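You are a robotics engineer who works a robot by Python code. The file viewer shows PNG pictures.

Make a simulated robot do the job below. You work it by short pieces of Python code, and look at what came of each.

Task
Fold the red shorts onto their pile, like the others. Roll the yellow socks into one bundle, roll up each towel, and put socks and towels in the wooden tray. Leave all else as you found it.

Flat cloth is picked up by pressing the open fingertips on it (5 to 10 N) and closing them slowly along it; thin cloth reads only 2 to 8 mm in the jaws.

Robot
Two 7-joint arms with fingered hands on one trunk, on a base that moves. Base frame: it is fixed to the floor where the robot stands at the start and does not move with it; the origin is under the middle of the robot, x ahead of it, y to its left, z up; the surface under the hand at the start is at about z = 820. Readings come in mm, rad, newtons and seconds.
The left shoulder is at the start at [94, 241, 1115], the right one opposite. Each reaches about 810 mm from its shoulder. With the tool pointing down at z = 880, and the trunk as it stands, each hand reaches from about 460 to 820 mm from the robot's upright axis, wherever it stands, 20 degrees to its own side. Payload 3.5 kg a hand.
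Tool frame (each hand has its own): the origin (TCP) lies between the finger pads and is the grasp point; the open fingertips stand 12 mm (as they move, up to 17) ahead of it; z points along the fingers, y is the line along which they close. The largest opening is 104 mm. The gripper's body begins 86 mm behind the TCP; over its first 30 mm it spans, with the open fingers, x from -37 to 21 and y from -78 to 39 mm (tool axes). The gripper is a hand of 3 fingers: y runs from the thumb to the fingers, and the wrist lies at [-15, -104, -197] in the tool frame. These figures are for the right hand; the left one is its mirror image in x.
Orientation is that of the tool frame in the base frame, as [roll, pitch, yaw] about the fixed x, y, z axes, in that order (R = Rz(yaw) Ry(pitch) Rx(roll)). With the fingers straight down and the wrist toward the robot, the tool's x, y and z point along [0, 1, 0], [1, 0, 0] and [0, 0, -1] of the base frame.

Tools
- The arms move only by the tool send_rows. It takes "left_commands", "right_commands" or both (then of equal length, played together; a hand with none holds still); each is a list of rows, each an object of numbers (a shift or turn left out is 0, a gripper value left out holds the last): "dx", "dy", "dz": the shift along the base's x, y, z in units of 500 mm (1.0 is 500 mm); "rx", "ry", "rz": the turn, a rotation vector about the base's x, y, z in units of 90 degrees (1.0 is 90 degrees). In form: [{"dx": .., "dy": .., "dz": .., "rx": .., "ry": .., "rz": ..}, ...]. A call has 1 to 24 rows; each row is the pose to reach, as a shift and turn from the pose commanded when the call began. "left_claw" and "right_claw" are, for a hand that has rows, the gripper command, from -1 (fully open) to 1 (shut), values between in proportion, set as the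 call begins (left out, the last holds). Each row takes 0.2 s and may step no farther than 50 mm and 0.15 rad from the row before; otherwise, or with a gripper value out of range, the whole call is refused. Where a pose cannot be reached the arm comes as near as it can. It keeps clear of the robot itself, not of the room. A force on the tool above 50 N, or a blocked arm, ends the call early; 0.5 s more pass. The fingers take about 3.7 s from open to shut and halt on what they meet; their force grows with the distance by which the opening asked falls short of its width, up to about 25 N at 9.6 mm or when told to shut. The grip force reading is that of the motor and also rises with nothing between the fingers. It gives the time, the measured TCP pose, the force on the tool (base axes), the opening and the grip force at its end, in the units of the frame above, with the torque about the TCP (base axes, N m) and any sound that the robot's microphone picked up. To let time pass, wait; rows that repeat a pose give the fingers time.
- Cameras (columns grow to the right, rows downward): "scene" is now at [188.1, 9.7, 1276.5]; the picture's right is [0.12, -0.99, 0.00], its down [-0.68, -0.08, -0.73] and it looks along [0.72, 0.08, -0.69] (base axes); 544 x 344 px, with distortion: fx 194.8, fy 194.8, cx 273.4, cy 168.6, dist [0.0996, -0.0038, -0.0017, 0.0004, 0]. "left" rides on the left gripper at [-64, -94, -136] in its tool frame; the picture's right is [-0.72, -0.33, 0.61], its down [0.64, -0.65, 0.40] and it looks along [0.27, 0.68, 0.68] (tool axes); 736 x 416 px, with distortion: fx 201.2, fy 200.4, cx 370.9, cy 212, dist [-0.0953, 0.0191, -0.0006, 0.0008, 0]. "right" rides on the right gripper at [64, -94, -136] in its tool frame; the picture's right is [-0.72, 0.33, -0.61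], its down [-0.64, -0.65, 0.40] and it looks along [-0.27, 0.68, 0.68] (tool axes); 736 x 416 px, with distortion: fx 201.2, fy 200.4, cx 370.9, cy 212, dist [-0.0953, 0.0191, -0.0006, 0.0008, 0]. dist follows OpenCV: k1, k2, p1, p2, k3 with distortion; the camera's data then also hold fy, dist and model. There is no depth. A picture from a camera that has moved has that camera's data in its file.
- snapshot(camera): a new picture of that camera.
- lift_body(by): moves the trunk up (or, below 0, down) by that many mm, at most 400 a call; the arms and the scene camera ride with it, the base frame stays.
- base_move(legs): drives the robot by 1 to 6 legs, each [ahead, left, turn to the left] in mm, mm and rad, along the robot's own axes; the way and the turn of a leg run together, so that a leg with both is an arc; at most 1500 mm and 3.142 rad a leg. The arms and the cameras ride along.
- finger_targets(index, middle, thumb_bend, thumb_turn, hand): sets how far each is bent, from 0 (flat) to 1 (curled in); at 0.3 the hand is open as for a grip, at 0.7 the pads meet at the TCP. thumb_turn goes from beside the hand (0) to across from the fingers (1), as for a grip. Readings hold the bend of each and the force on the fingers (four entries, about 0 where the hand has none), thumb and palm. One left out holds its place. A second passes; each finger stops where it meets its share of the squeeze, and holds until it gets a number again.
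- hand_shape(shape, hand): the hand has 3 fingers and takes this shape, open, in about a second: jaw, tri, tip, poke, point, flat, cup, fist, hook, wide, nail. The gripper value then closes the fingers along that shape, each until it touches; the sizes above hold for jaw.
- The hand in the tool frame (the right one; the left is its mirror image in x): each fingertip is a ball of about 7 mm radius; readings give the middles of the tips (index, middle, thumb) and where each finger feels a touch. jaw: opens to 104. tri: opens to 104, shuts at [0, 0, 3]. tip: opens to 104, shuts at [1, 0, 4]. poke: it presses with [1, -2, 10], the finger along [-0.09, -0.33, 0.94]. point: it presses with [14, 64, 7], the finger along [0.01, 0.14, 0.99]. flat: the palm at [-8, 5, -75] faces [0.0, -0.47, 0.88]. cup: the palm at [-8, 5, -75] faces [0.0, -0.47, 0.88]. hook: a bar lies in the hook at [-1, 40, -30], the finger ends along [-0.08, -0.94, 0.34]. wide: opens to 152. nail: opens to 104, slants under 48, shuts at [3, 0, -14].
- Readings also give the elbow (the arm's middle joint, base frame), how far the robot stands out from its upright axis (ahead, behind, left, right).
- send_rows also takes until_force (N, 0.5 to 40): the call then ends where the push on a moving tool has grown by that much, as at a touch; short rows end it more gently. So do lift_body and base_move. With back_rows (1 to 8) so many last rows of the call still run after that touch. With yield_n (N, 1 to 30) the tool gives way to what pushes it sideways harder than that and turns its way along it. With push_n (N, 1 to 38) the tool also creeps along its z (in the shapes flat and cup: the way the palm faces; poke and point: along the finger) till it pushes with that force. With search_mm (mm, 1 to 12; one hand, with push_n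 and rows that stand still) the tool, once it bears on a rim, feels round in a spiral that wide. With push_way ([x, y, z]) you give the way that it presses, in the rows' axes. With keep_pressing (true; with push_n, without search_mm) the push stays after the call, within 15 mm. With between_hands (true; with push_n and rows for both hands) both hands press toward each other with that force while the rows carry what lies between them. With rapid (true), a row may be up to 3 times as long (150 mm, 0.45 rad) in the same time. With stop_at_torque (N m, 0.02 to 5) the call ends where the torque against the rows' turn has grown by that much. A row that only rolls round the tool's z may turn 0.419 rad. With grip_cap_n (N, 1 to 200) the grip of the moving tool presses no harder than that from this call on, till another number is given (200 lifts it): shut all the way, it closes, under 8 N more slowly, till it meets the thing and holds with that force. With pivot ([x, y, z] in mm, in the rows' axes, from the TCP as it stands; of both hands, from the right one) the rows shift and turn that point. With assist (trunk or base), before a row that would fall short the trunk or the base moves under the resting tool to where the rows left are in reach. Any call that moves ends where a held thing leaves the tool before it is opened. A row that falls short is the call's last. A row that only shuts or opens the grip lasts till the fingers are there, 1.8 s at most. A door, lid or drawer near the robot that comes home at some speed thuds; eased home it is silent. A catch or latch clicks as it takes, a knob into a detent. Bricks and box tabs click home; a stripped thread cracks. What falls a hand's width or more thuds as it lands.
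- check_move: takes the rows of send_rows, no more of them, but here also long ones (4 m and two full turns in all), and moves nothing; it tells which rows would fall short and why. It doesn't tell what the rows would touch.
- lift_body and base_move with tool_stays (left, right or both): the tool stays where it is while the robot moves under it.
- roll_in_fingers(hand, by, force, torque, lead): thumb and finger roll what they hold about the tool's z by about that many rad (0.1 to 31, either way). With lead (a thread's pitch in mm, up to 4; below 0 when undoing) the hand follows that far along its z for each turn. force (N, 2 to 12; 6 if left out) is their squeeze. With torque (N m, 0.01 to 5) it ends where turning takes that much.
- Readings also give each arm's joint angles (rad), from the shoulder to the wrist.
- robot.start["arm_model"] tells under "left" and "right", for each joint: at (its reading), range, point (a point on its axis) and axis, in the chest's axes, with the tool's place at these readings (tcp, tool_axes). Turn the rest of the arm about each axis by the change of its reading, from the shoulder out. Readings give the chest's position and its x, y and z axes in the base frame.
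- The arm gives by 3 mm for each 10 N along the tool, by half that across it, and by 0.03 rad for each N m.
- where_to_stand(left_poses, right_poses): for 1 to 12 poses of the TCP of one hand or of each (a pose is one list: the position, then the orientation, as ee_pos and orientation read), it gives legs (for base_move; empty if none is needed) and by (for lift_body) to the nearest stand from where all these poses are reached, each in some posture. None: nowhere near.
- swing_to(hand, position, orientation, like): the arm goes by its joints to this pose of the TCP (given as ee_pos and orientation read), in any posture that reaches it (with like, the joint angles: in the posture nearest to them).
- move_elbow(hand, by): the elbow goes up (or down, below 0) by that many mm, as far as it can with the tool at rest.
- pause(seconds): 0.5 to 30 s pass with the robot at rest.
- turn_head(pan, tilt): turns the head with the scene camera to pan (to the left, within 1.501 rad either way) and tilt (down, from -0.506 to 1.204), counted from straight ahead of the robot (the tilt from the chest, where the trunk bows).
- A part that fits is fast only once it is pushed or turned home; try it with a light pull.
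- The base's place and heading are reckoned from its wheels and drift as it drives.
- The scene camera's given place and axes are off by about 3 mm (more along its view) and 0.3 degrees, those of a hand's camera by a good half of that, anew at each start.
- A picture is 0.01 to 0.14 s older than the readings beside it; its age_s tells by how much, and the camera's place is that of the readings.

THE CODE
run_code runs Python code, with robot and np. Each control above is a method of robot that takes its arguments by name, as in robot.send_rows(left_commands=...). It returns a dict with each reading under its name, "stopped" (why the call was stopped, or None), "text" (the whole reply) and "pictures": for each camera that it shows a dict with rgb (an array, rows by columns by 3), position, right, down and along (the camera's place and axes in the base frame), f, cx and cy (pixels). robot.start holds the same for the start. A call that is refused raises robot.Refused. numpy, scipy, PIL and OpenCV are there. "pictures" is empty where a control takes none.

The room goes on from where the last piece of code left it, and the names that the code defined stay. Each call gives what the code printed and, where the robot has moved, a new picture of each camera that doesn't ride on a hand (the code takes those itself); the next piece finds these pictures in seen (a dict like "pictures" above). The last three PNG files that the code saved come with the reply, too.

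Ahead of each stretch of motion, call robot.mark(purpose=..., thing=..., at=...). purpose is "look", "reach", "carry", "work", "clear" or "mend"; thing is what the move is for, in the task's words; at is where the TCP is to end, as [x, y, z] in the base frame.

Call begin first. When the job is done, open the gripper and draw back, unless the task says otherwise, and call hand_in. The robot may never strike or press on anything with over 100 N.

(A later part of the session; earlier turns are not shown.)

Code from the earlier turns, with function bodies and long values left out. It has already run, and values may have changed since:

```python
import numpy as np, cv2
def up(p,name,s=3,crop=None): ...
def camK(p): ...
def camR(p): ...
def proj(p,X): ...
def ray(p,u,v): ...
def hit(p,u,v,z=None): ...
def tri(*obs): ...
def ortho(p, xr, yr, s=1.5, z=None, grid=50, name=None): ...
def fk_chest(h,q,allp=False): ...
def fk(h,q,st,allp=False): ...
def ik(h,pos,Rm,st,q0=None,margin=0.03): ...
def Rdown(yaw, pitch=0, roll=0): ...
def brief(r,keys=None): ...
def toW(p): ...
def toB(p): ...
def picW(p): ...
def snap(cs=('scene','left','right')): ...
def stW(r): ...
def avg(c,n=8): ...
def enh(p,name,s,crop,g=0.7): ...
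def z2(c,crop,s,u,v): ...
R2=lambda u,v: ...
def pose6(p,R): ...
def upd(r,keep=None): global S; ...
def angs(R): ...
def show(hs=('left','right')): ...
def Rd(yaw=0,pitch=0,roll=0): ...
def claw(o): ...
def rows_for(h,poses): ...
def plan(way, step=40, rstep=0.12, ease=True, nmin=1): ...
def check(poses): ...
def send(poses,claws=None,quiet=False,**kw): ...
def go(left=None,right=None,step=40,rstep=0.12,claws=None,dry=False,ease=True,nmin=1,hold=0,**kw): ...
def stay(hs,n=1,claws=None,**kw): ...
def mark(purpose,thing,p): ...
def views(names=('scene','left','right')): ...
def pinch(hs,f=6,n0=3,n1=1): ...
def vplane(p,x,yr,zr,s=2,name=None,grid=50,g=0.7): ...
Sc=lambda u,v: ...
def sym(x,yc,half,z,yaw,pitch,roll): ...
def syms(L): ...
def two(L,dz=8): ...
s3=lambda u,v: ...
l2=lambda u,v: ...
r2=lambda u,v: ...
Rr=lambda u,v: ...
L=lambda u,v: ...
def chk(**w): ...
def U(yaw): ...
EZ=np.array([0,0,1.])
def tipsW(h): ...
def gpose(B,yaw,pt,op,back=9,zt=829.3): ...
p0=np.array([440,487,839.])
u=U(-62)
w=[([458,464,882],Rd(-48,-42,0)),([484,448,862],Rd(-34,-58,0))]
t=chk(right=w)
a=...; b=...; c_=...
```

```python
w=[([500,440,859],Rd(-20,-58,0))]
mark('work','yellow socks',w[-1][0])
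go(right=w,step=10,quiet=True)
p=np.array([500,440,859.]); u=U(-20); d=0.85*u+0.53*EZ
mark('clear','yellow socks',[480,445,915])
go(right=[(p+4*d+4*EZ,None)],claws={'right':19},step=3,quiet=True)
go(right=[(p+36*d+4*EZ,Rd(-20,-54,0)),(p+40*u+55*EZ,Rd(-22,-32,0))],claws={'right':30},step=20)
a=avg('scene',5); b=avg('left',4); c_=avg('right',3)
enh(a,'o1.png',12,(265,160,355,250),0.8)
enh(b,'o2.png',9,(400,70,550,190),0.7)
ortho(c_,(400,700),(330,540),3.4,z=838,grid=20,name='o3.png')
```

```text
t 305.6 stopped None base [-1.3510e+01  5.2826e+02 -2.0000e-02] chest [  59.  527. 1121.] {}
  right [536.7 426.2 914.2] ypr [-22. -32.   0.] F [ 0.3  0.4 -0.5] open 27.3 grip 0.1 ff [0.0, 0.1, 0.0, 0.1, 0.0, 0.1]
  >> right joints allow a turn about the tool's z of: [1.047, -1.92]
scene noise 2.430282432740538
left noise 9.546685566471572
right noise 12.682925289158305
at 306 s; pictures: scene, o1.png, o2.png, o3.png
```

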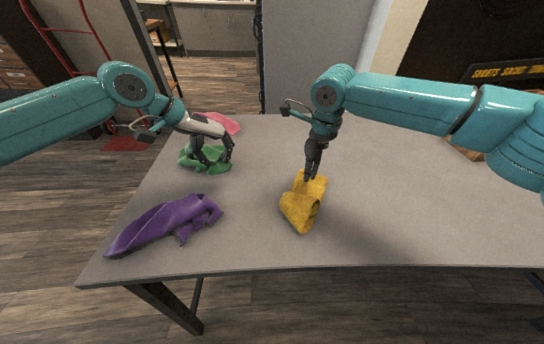

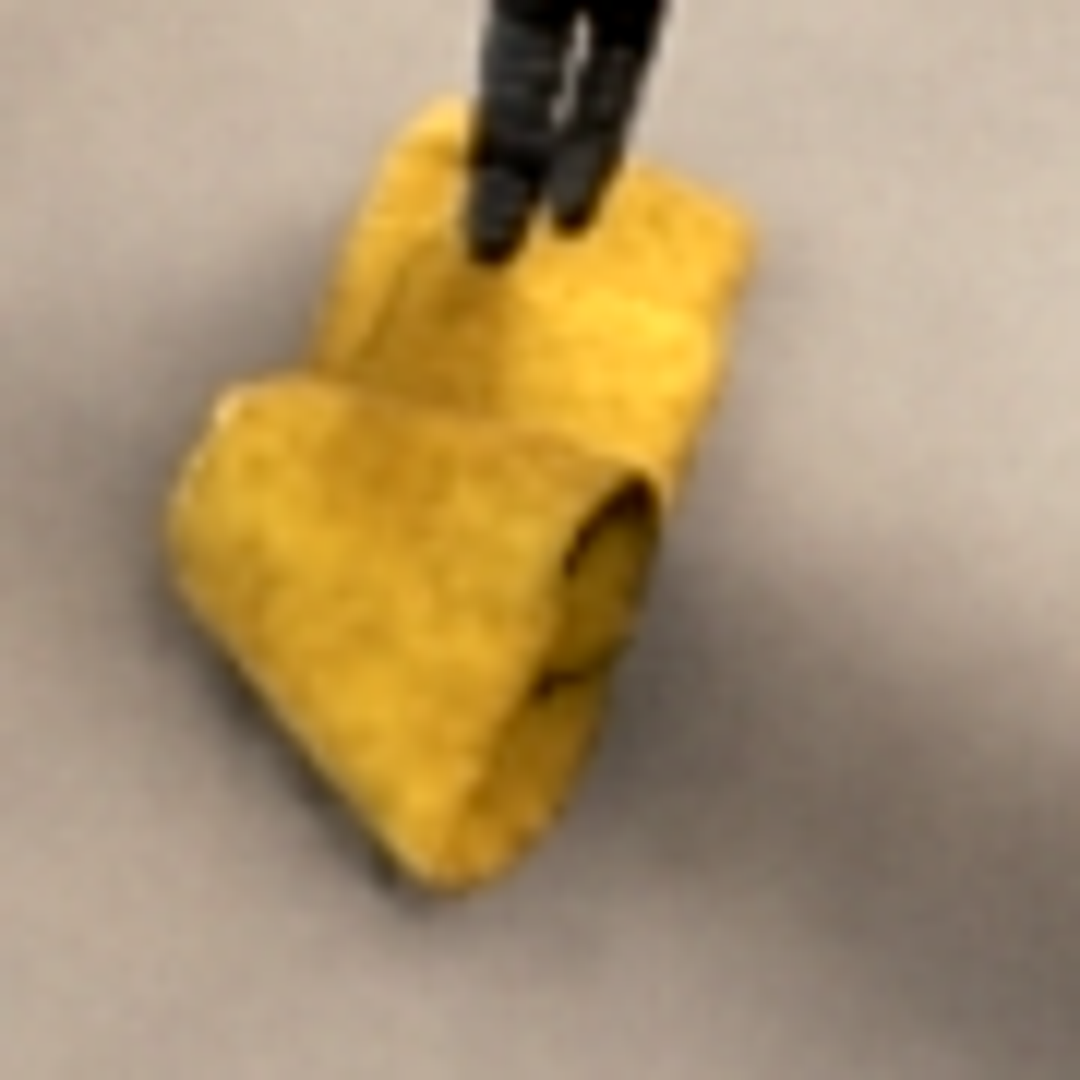

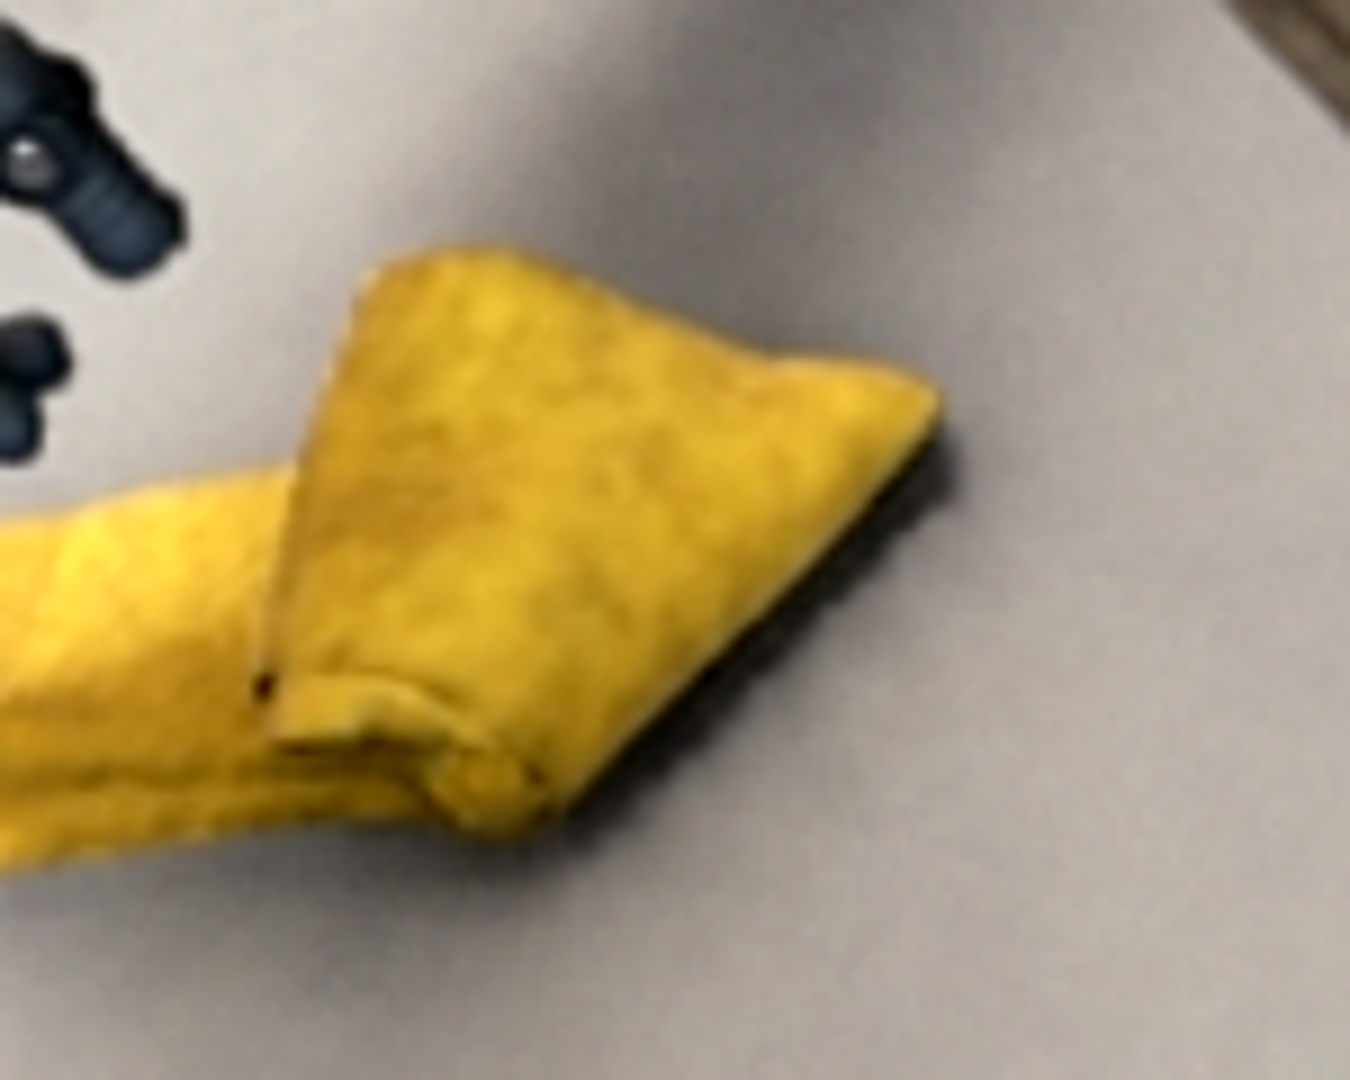

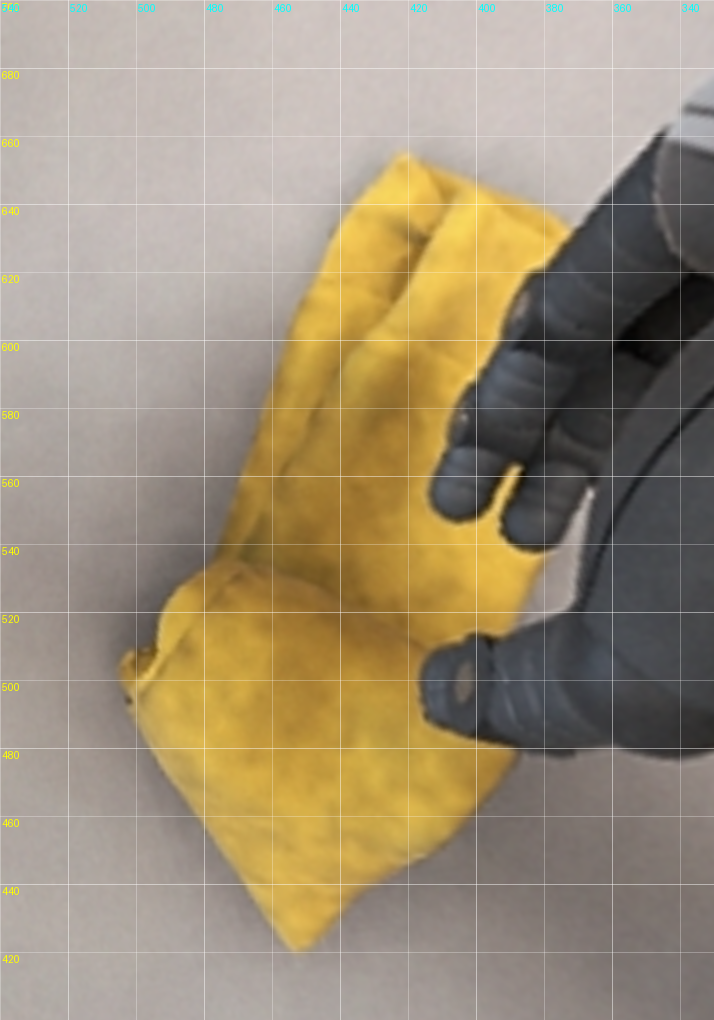

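```python
B=np.array([454,473,0.]); yaw=-46; u=U(yaw)
g=gpose(B,yaw,25,54); print(g)
g2=g+6*u; g2[2]=840.5
w1=[(g-6*u+55*EZ,Rd(yaw,20,0)),(g-4*u+25*EZ,Rd(yaw,25,0)),(g,None)]
w2=[([484,446,876],Rd(-40,5,0)),([510,437,893],Rd(-30,-25,0)),([538,427,876],Rd(-24,-45,0)),([562,418,864],Rd(-22,-52,0))]
t=check(plan({'right':w1+w2},100,0.4)); print(t[:500] if 'short' in t else 'ok')
```

```text
[469.41459306 457.03772161 847.5957039 ]
ok
at 306 s; pictures: scene
```

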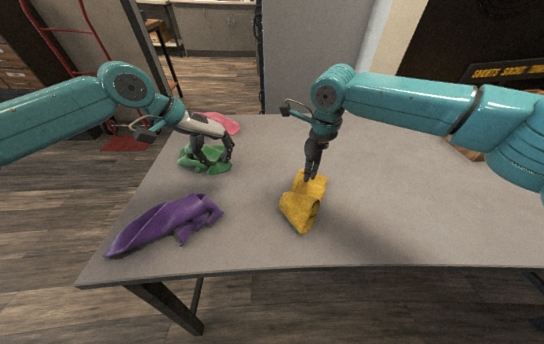

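```python
mark('reach','yellow socks',g)
go(right=w1,claws={'right':55},step=25,quiet=True)
mark('work','yellow socks',w2[-1][0])
go(right=[(g2,None)],claws={'right':11},step=1.4,ease=False,hold=2)
go(right=w2,step=15)
a=avg('scene',5); b=avg('left',4); c_=avg('right',3)
enh(a,'o1.png',12,(265,150,355,240),0.8)
enh(b,'o2.png',9,(370,70,520,190),0.7)
ortho(c_,(440,700),(330,540),3.4,z=838,grid=20,name='o3.png')
```

```text
t 310.8 stopped None base [-1.3510e+01  5.2826e+02 -2.0000e-02] chest [  59.  527. 1121.] {}
  right [473.3 452.9 842.2] ypr [-46.  25.   0.] F [-0.5  0.   5.2] open 13.2 grip 5.5 ff [0.1, 0.0, 0.0, 0.0, 0.0, 0.0]
  >> right joints allow a turn about the tool's z of: [0.349, -2.094]
t 314.1 stopped None base [-1.3610e+01  5.2825e+02 -2.0000e-02] chest [  59.  527. 1122.] {}
  right [561.8 417.3 863.8] ypr [-22. -52.   0.] F [ 0.8 -0.6 -0.5] open 10.1 grip 0.5 ff [0.1, 0.0, 0.0, 0.0, 0.0, 0.0]
  >> right joints allow a turn about the tool's z of: [0.175, -1.047]
scene noise 2.69233783629731
left noise 9.928848113503344
right noise 5.636188553860089
at 315 s; pictures: scene, o1.png, o2.png, o3.png
```

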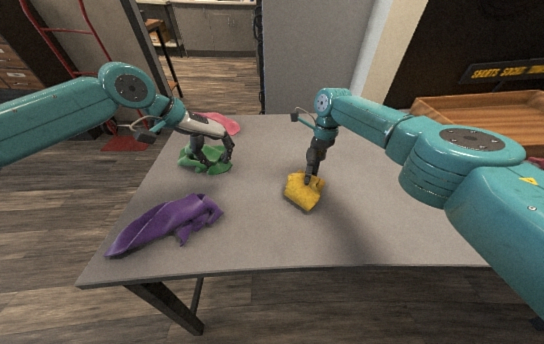

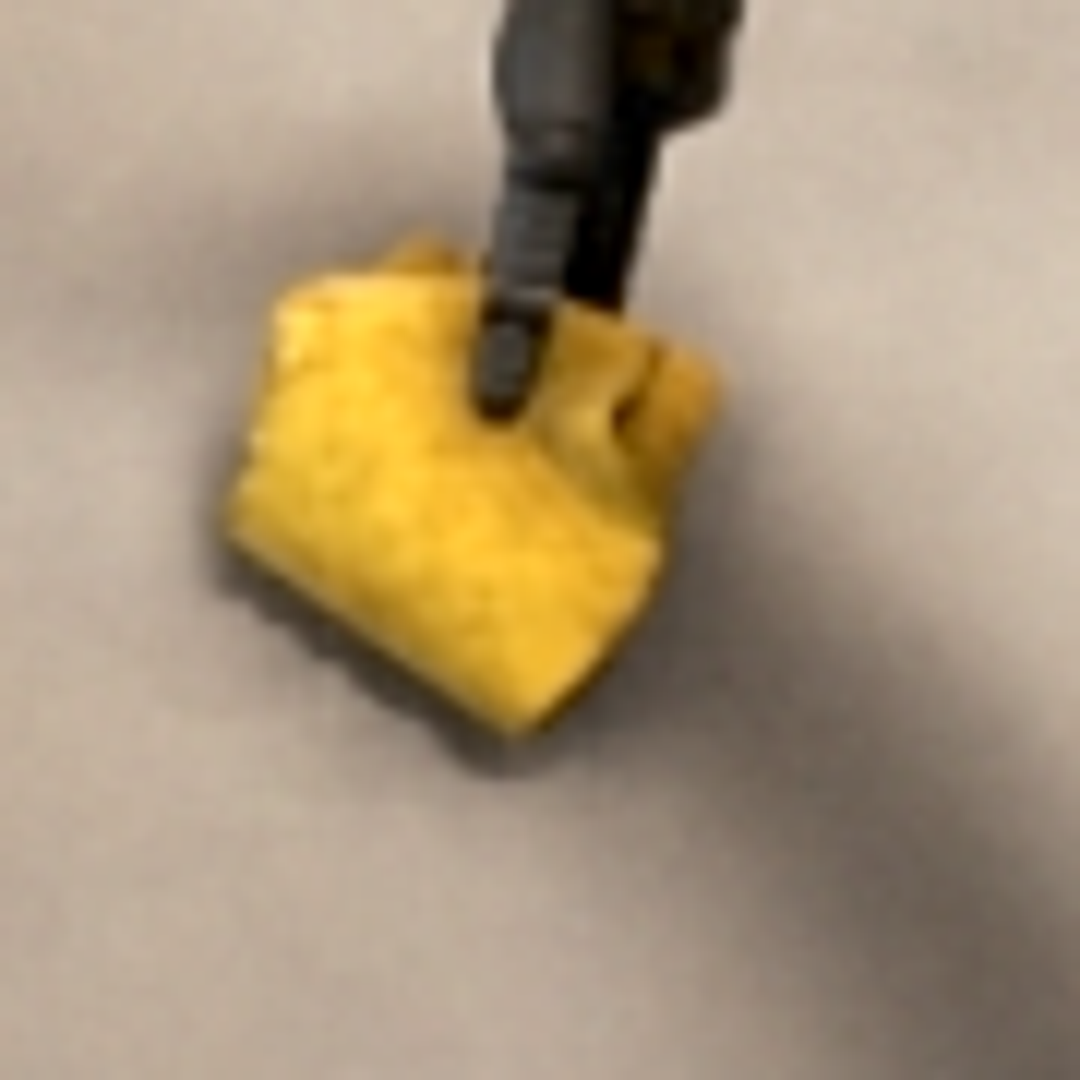

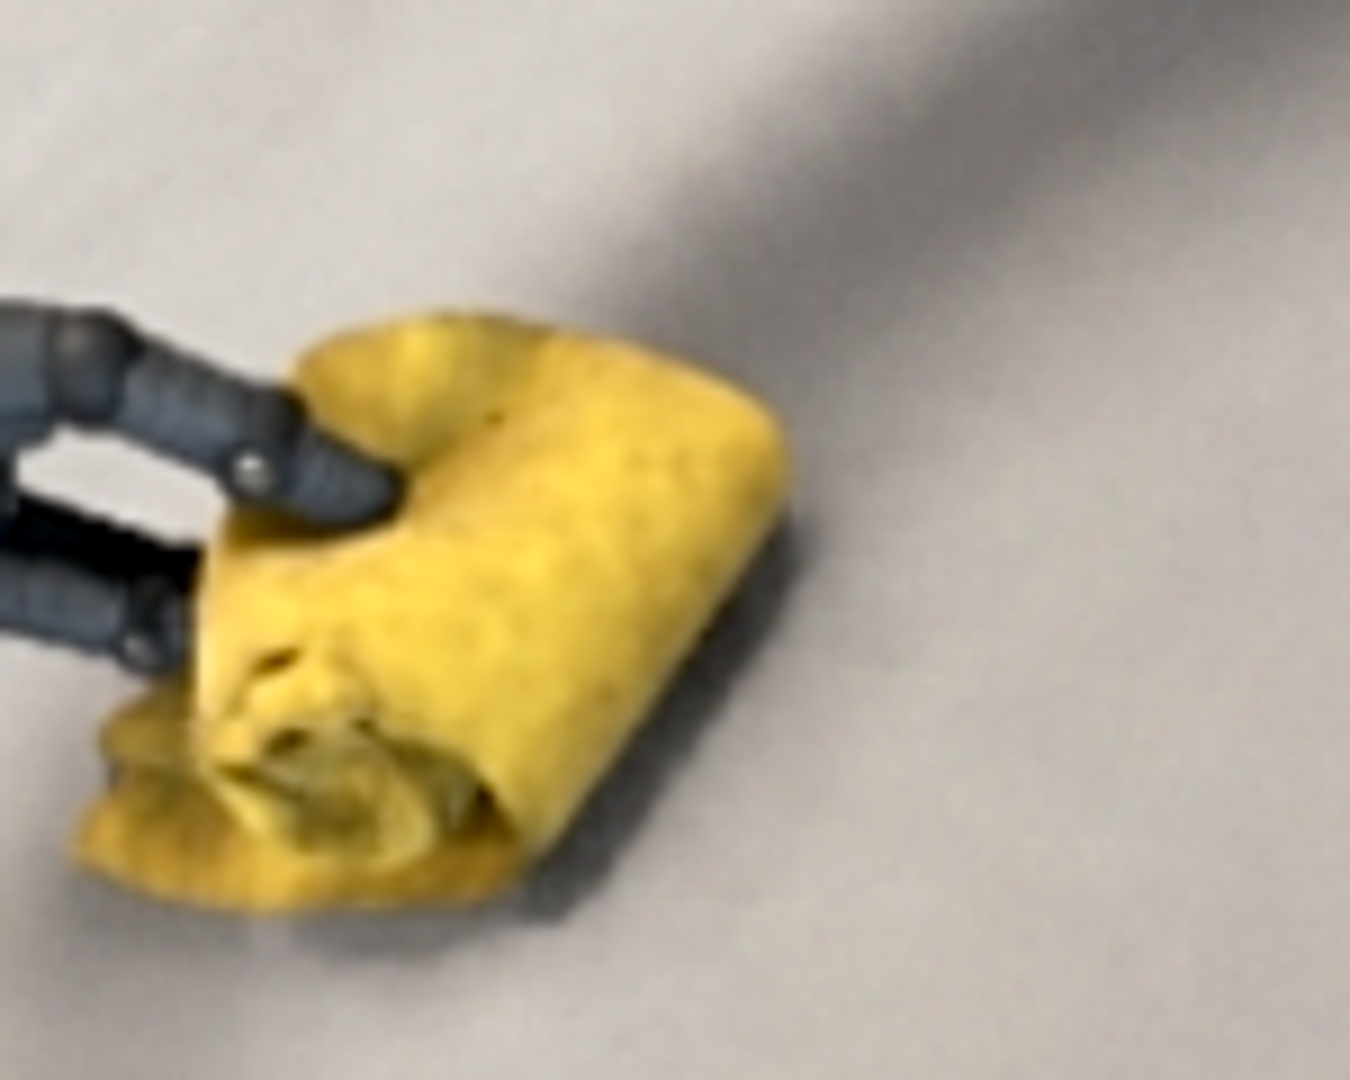

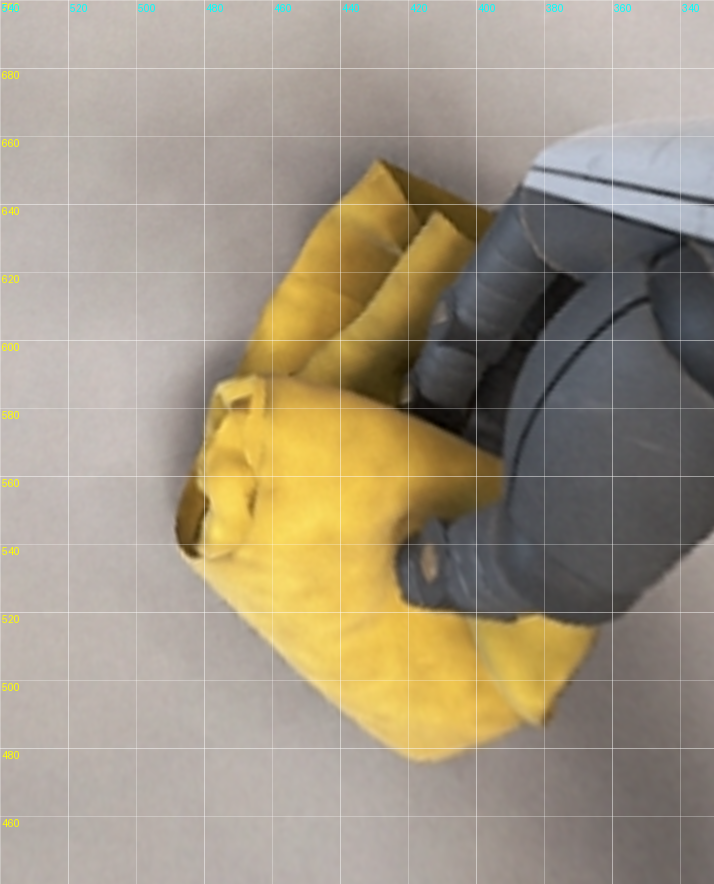

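```python
p=np.array([562,417,864.]); u=U(-22); d=0.79*u+0.62*EZ
mark('clear','yellow socks',[535,432,925])
go(right=[(p+4*d+3*EZ,None)],claws={'right':22},step=3,quiet=True)
w=[(p+32*d+4*EZ,Rd(-22,-44,0)),(p+24*u+56*EZ,Rd(-24,-24,0)),([535,432,925],Rd(-32,12,0))]
t=check(plan({'right':w},100,0.4)); print(t[:400] if 'short' in t else 'ok')
go(right=w,claws={'right':45},step=22)
a=avg('scene',3); b=avg('left',4); c_=avg('right',3)
enh(b,'o2.png',9,(370,70,520,190),0.7)
ortho(b,(440,700),(330,540),3.4,z=838,grid=20,name='o1.png')
ortho(c_,(440,700),(330,540),3.4,z=838,grid=20,name='o3.png')
```

```text
ok
t 318.7 stopped None base [-1.3510e+01  5.2826e+02 -2.0000e-02] chest [  59.  527. 1122.] {}
  right [534.3 432.4 924.6] ypr [-32.  12.   0.] F [ 0.5 -0.   0.6] open 44.0 grip 0.0 ff [0.0, 0.0, 0.1, 0.1, 0.1, 0.1]
  >> right joints allow a turn about the tool's z of: [1.222, -1.571]
scene noise 2.439831637596899
left noise 2.2258635556020065
right noise 3.0872591799052396
at 319 s; pictures: scene, o2.png, o1.png, o3.png
```

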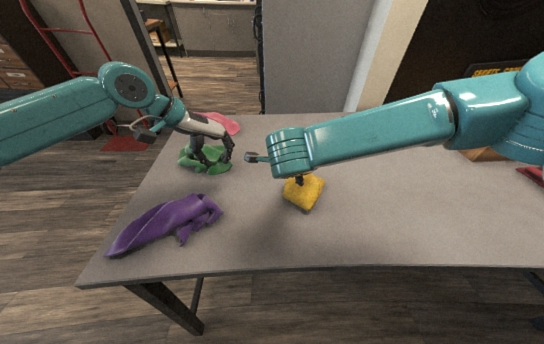

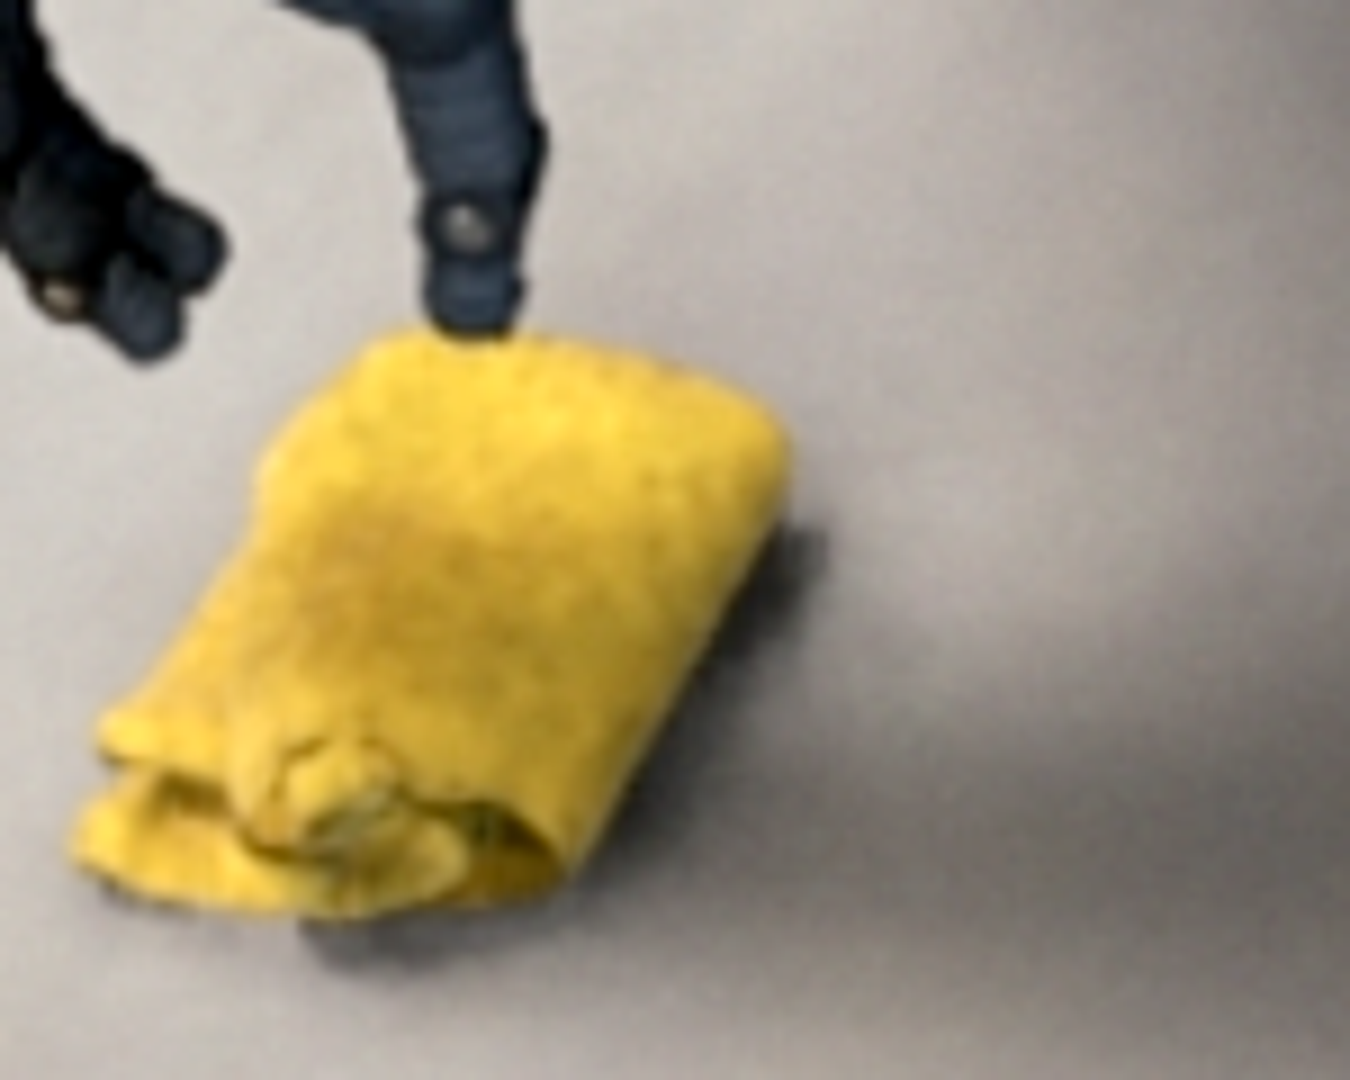

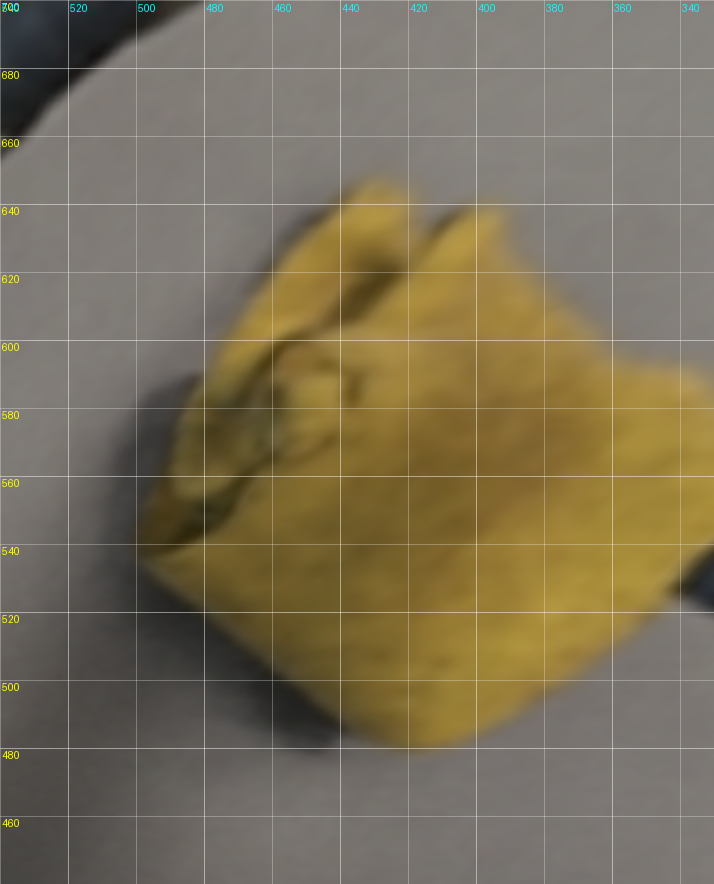

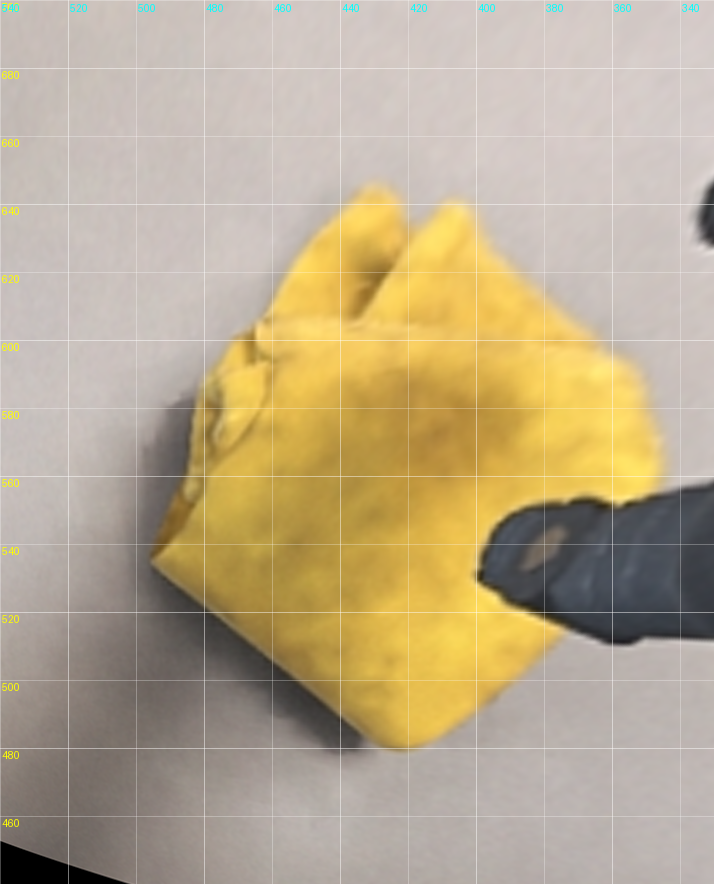

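```python
mark('reach','yellow socks',[534,432,925])
r=robot.base_move(legs=[[105,-70,0.0]],tool_stays='right'); upd(r); show()
B=np.array([509,459,0.]); yaw=-34; u=U(yaw)
g=gpose(B,yaw,25,64); print(g)
g2=g+8*u; g2[2]=840.5
w1=[(g-4*u+45*EZ,Rd(yaw,22,0)),(g,None)]
w2=[([548,438,880],Rd(-26,5,0)),([578,433,900],Rd(-16,-25,0)),([612,432,884],Rd(-8,-45,0)),([638,432,866],Rd(-4,-52,0))]
t=check(plan({'right':w1+w2},100,0.4)); print(t[:500] if 'short' in t else 'ok')
c_=avg('right',3); ortho(c_,(440,700),(330,540),3.4,z=838,grid=20,name='o3.png')
```

```text
t 321.9 stopped None base [ 8.1730e+01  4.5636e+02 -2.0000e-02] chest [ 157.  456. 1123.] {}
  left [658.8 593.4 949.8] ypr [-64.  -0.   0.] F [ 0.7 -0.1  0.1] open 27.5 grip 0.1 ff [0.0, 0.1, 0.0, 0.1, 0.0, 0.0]
  right [529.3 431.8 924.8] ypr [-32.  12.   0.] F [0.1 0.  0.4] open 44.0 grip 0.1 ff [0.0, 0.0, 0.0, 0.0, 0.1, 0.0]
[531.15330754 444.05740539 849.70879521]
right hand would fall short: row 6 (row 6: the arm is stretched; short by 6.0 mm and 0.035 rad; the last pose is in reach with the trunk moved by -150.0 mm; with assist the robot looks for a place from which the rows are in reach)
right fingertips at the last pose, as now bent (base frame): [[876.0, -157.0, 841.0], [893.0, -161.0, 840.0], [874.0, -193.0, 888.0]]
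right noise 17.65077711294593
at 322 s; pictures: scene, o3.png
```

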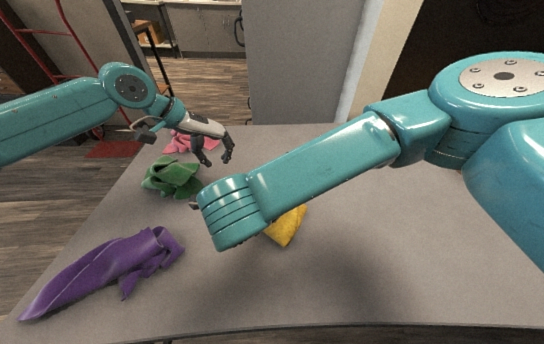

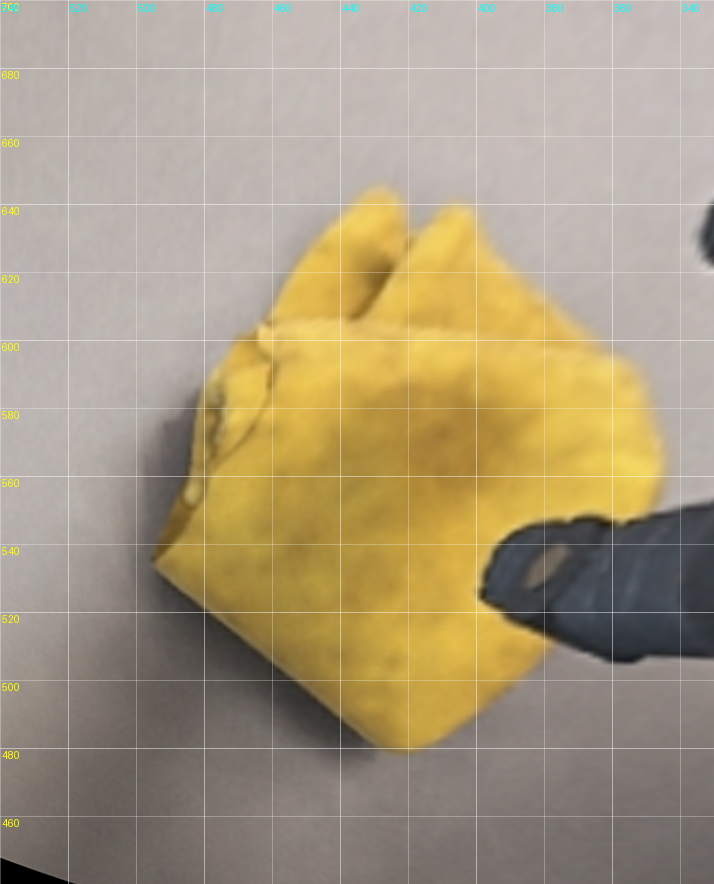

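```python
w2=[([546,438,880],Rd(-26,5,0)),([574,433,899],Rd(-16,-25,0)),([606,432,884],Rd(-10,-43,0)),([630,431,866],Rd(-6,-48,0))]
t=check(plan({'right':w1+w2},100,0.4)); print(t[:500] if 'short' in t else 'ok')
if 'short' not in t:
    mark('reach','yellow socks',g)
    go(right=w1,claws={'right':65},step=22,quiet=True)
    mark('work','yellow socks',w2[-1][0])
    go(right=[(g2,None)],claws={'right':12},step=1.4,ease=False,hold=2)
    go(right=w2,step=15)
    a=avg('scene',5); b=avg('left',4); c_=avg('right',3)
    enh(a,'o1.png',12,(235,150,335,250),0.8)
    enh(b,'o2.png',7,(400,40,600,200),0.7)
    ortho(c_,(500,740),(330,540),3.4,z=838,grid=20,name='o3.png')
```

```text
ok
t 326.0 stopped None base [ 8.1850e+01  4.5628e+02 -2.0000e-02] chest [ 157.  456. 1123.] {}
  right [536.7 440.3 843. ] ypr [-34.  22.   0.] F [-0.6  0.8  7.1] open 12.1 grip 2.8 ff [0.0, 0.0, 0.0, 0.0, 0.0, 0.0]
  >> right joints allow a turn about the tool's z of: [0.524, -2.094]
t 329.3 stopped None base [ 8.1850e+01  4.5628e+02 -2.0000e-02] chest [ 157.  456. 1124.] {}
  right [629.7 431.2 866.2] ypr [ -6. -48.   0.] F [-0.1 -0.3 -0.1] open 9.9 grip 0.7 ff [0.0, 0.0, 0.1, 0.1, 0.1, 0.0]
  >> right joints allow a turn about the tool's z of: [0.175, -0.873]
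scene noise 2.676862460100319
left noise 16.63158880295429
right noise 2.943260303442029
at 330 s; pictures: scene, o1.png, o2.png, o3.png
```

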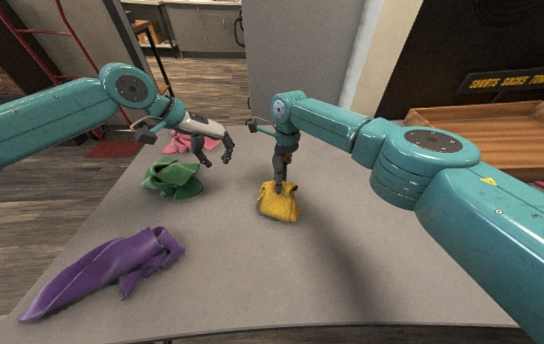

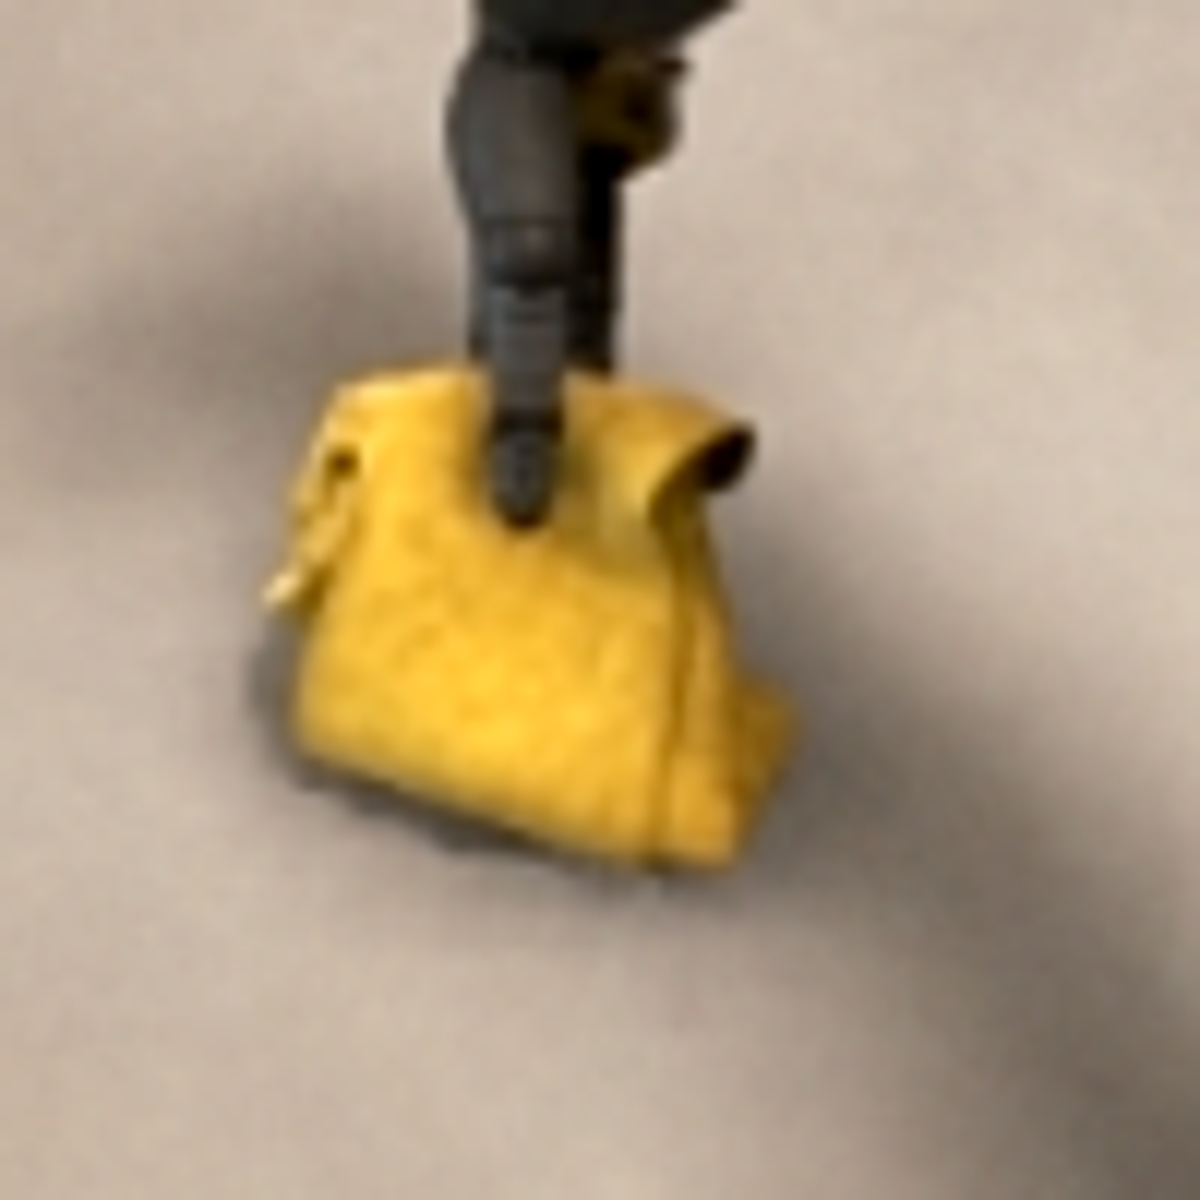

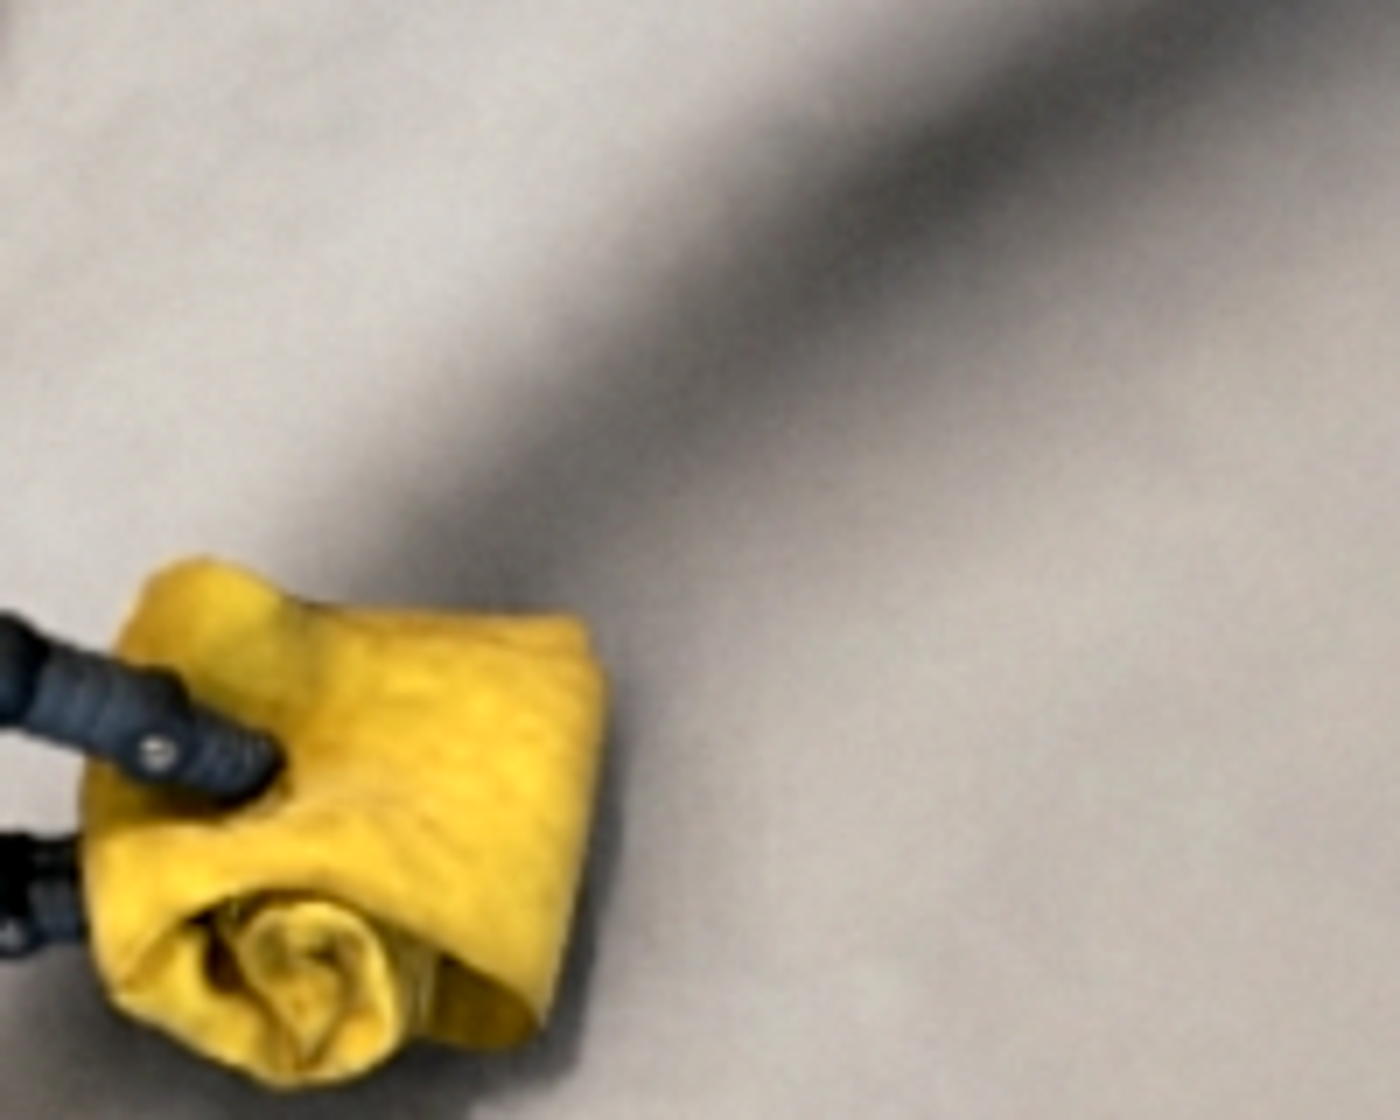

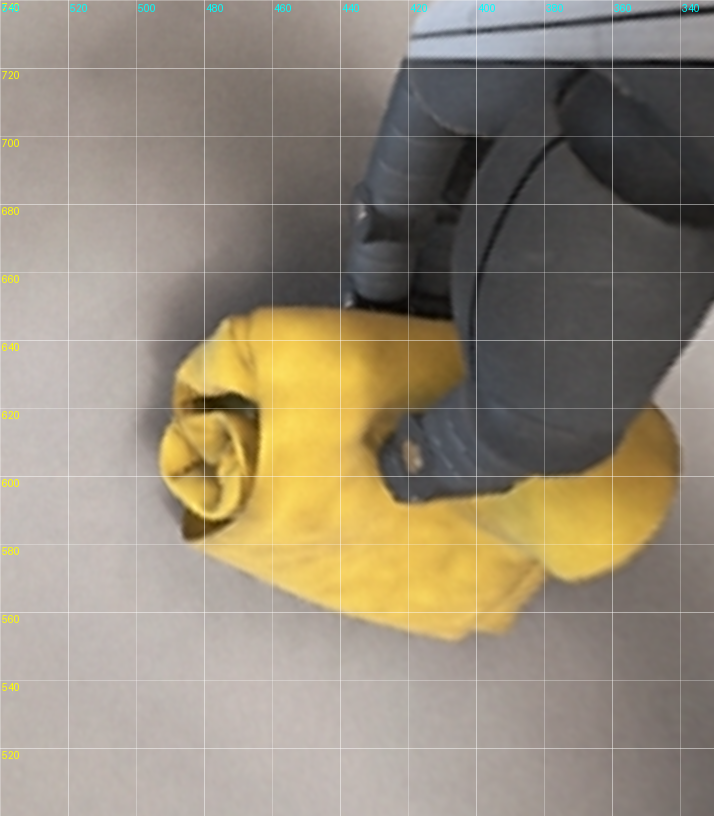

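```python
a=avg('scene',8); b=avg('left',6)
enh(a,'o1.png',8,(10,205,200,335),0.55)
ortho(a,(340,620),(620,920),3.5,z=830,grid=20,name='o2.png')
up(b,'o3.png',2)
```

```text
scene noise 2.4472914529183765
left noise 4.792803267837235
at 330 s; pictures: o1.png, o2.png, o3.png
```

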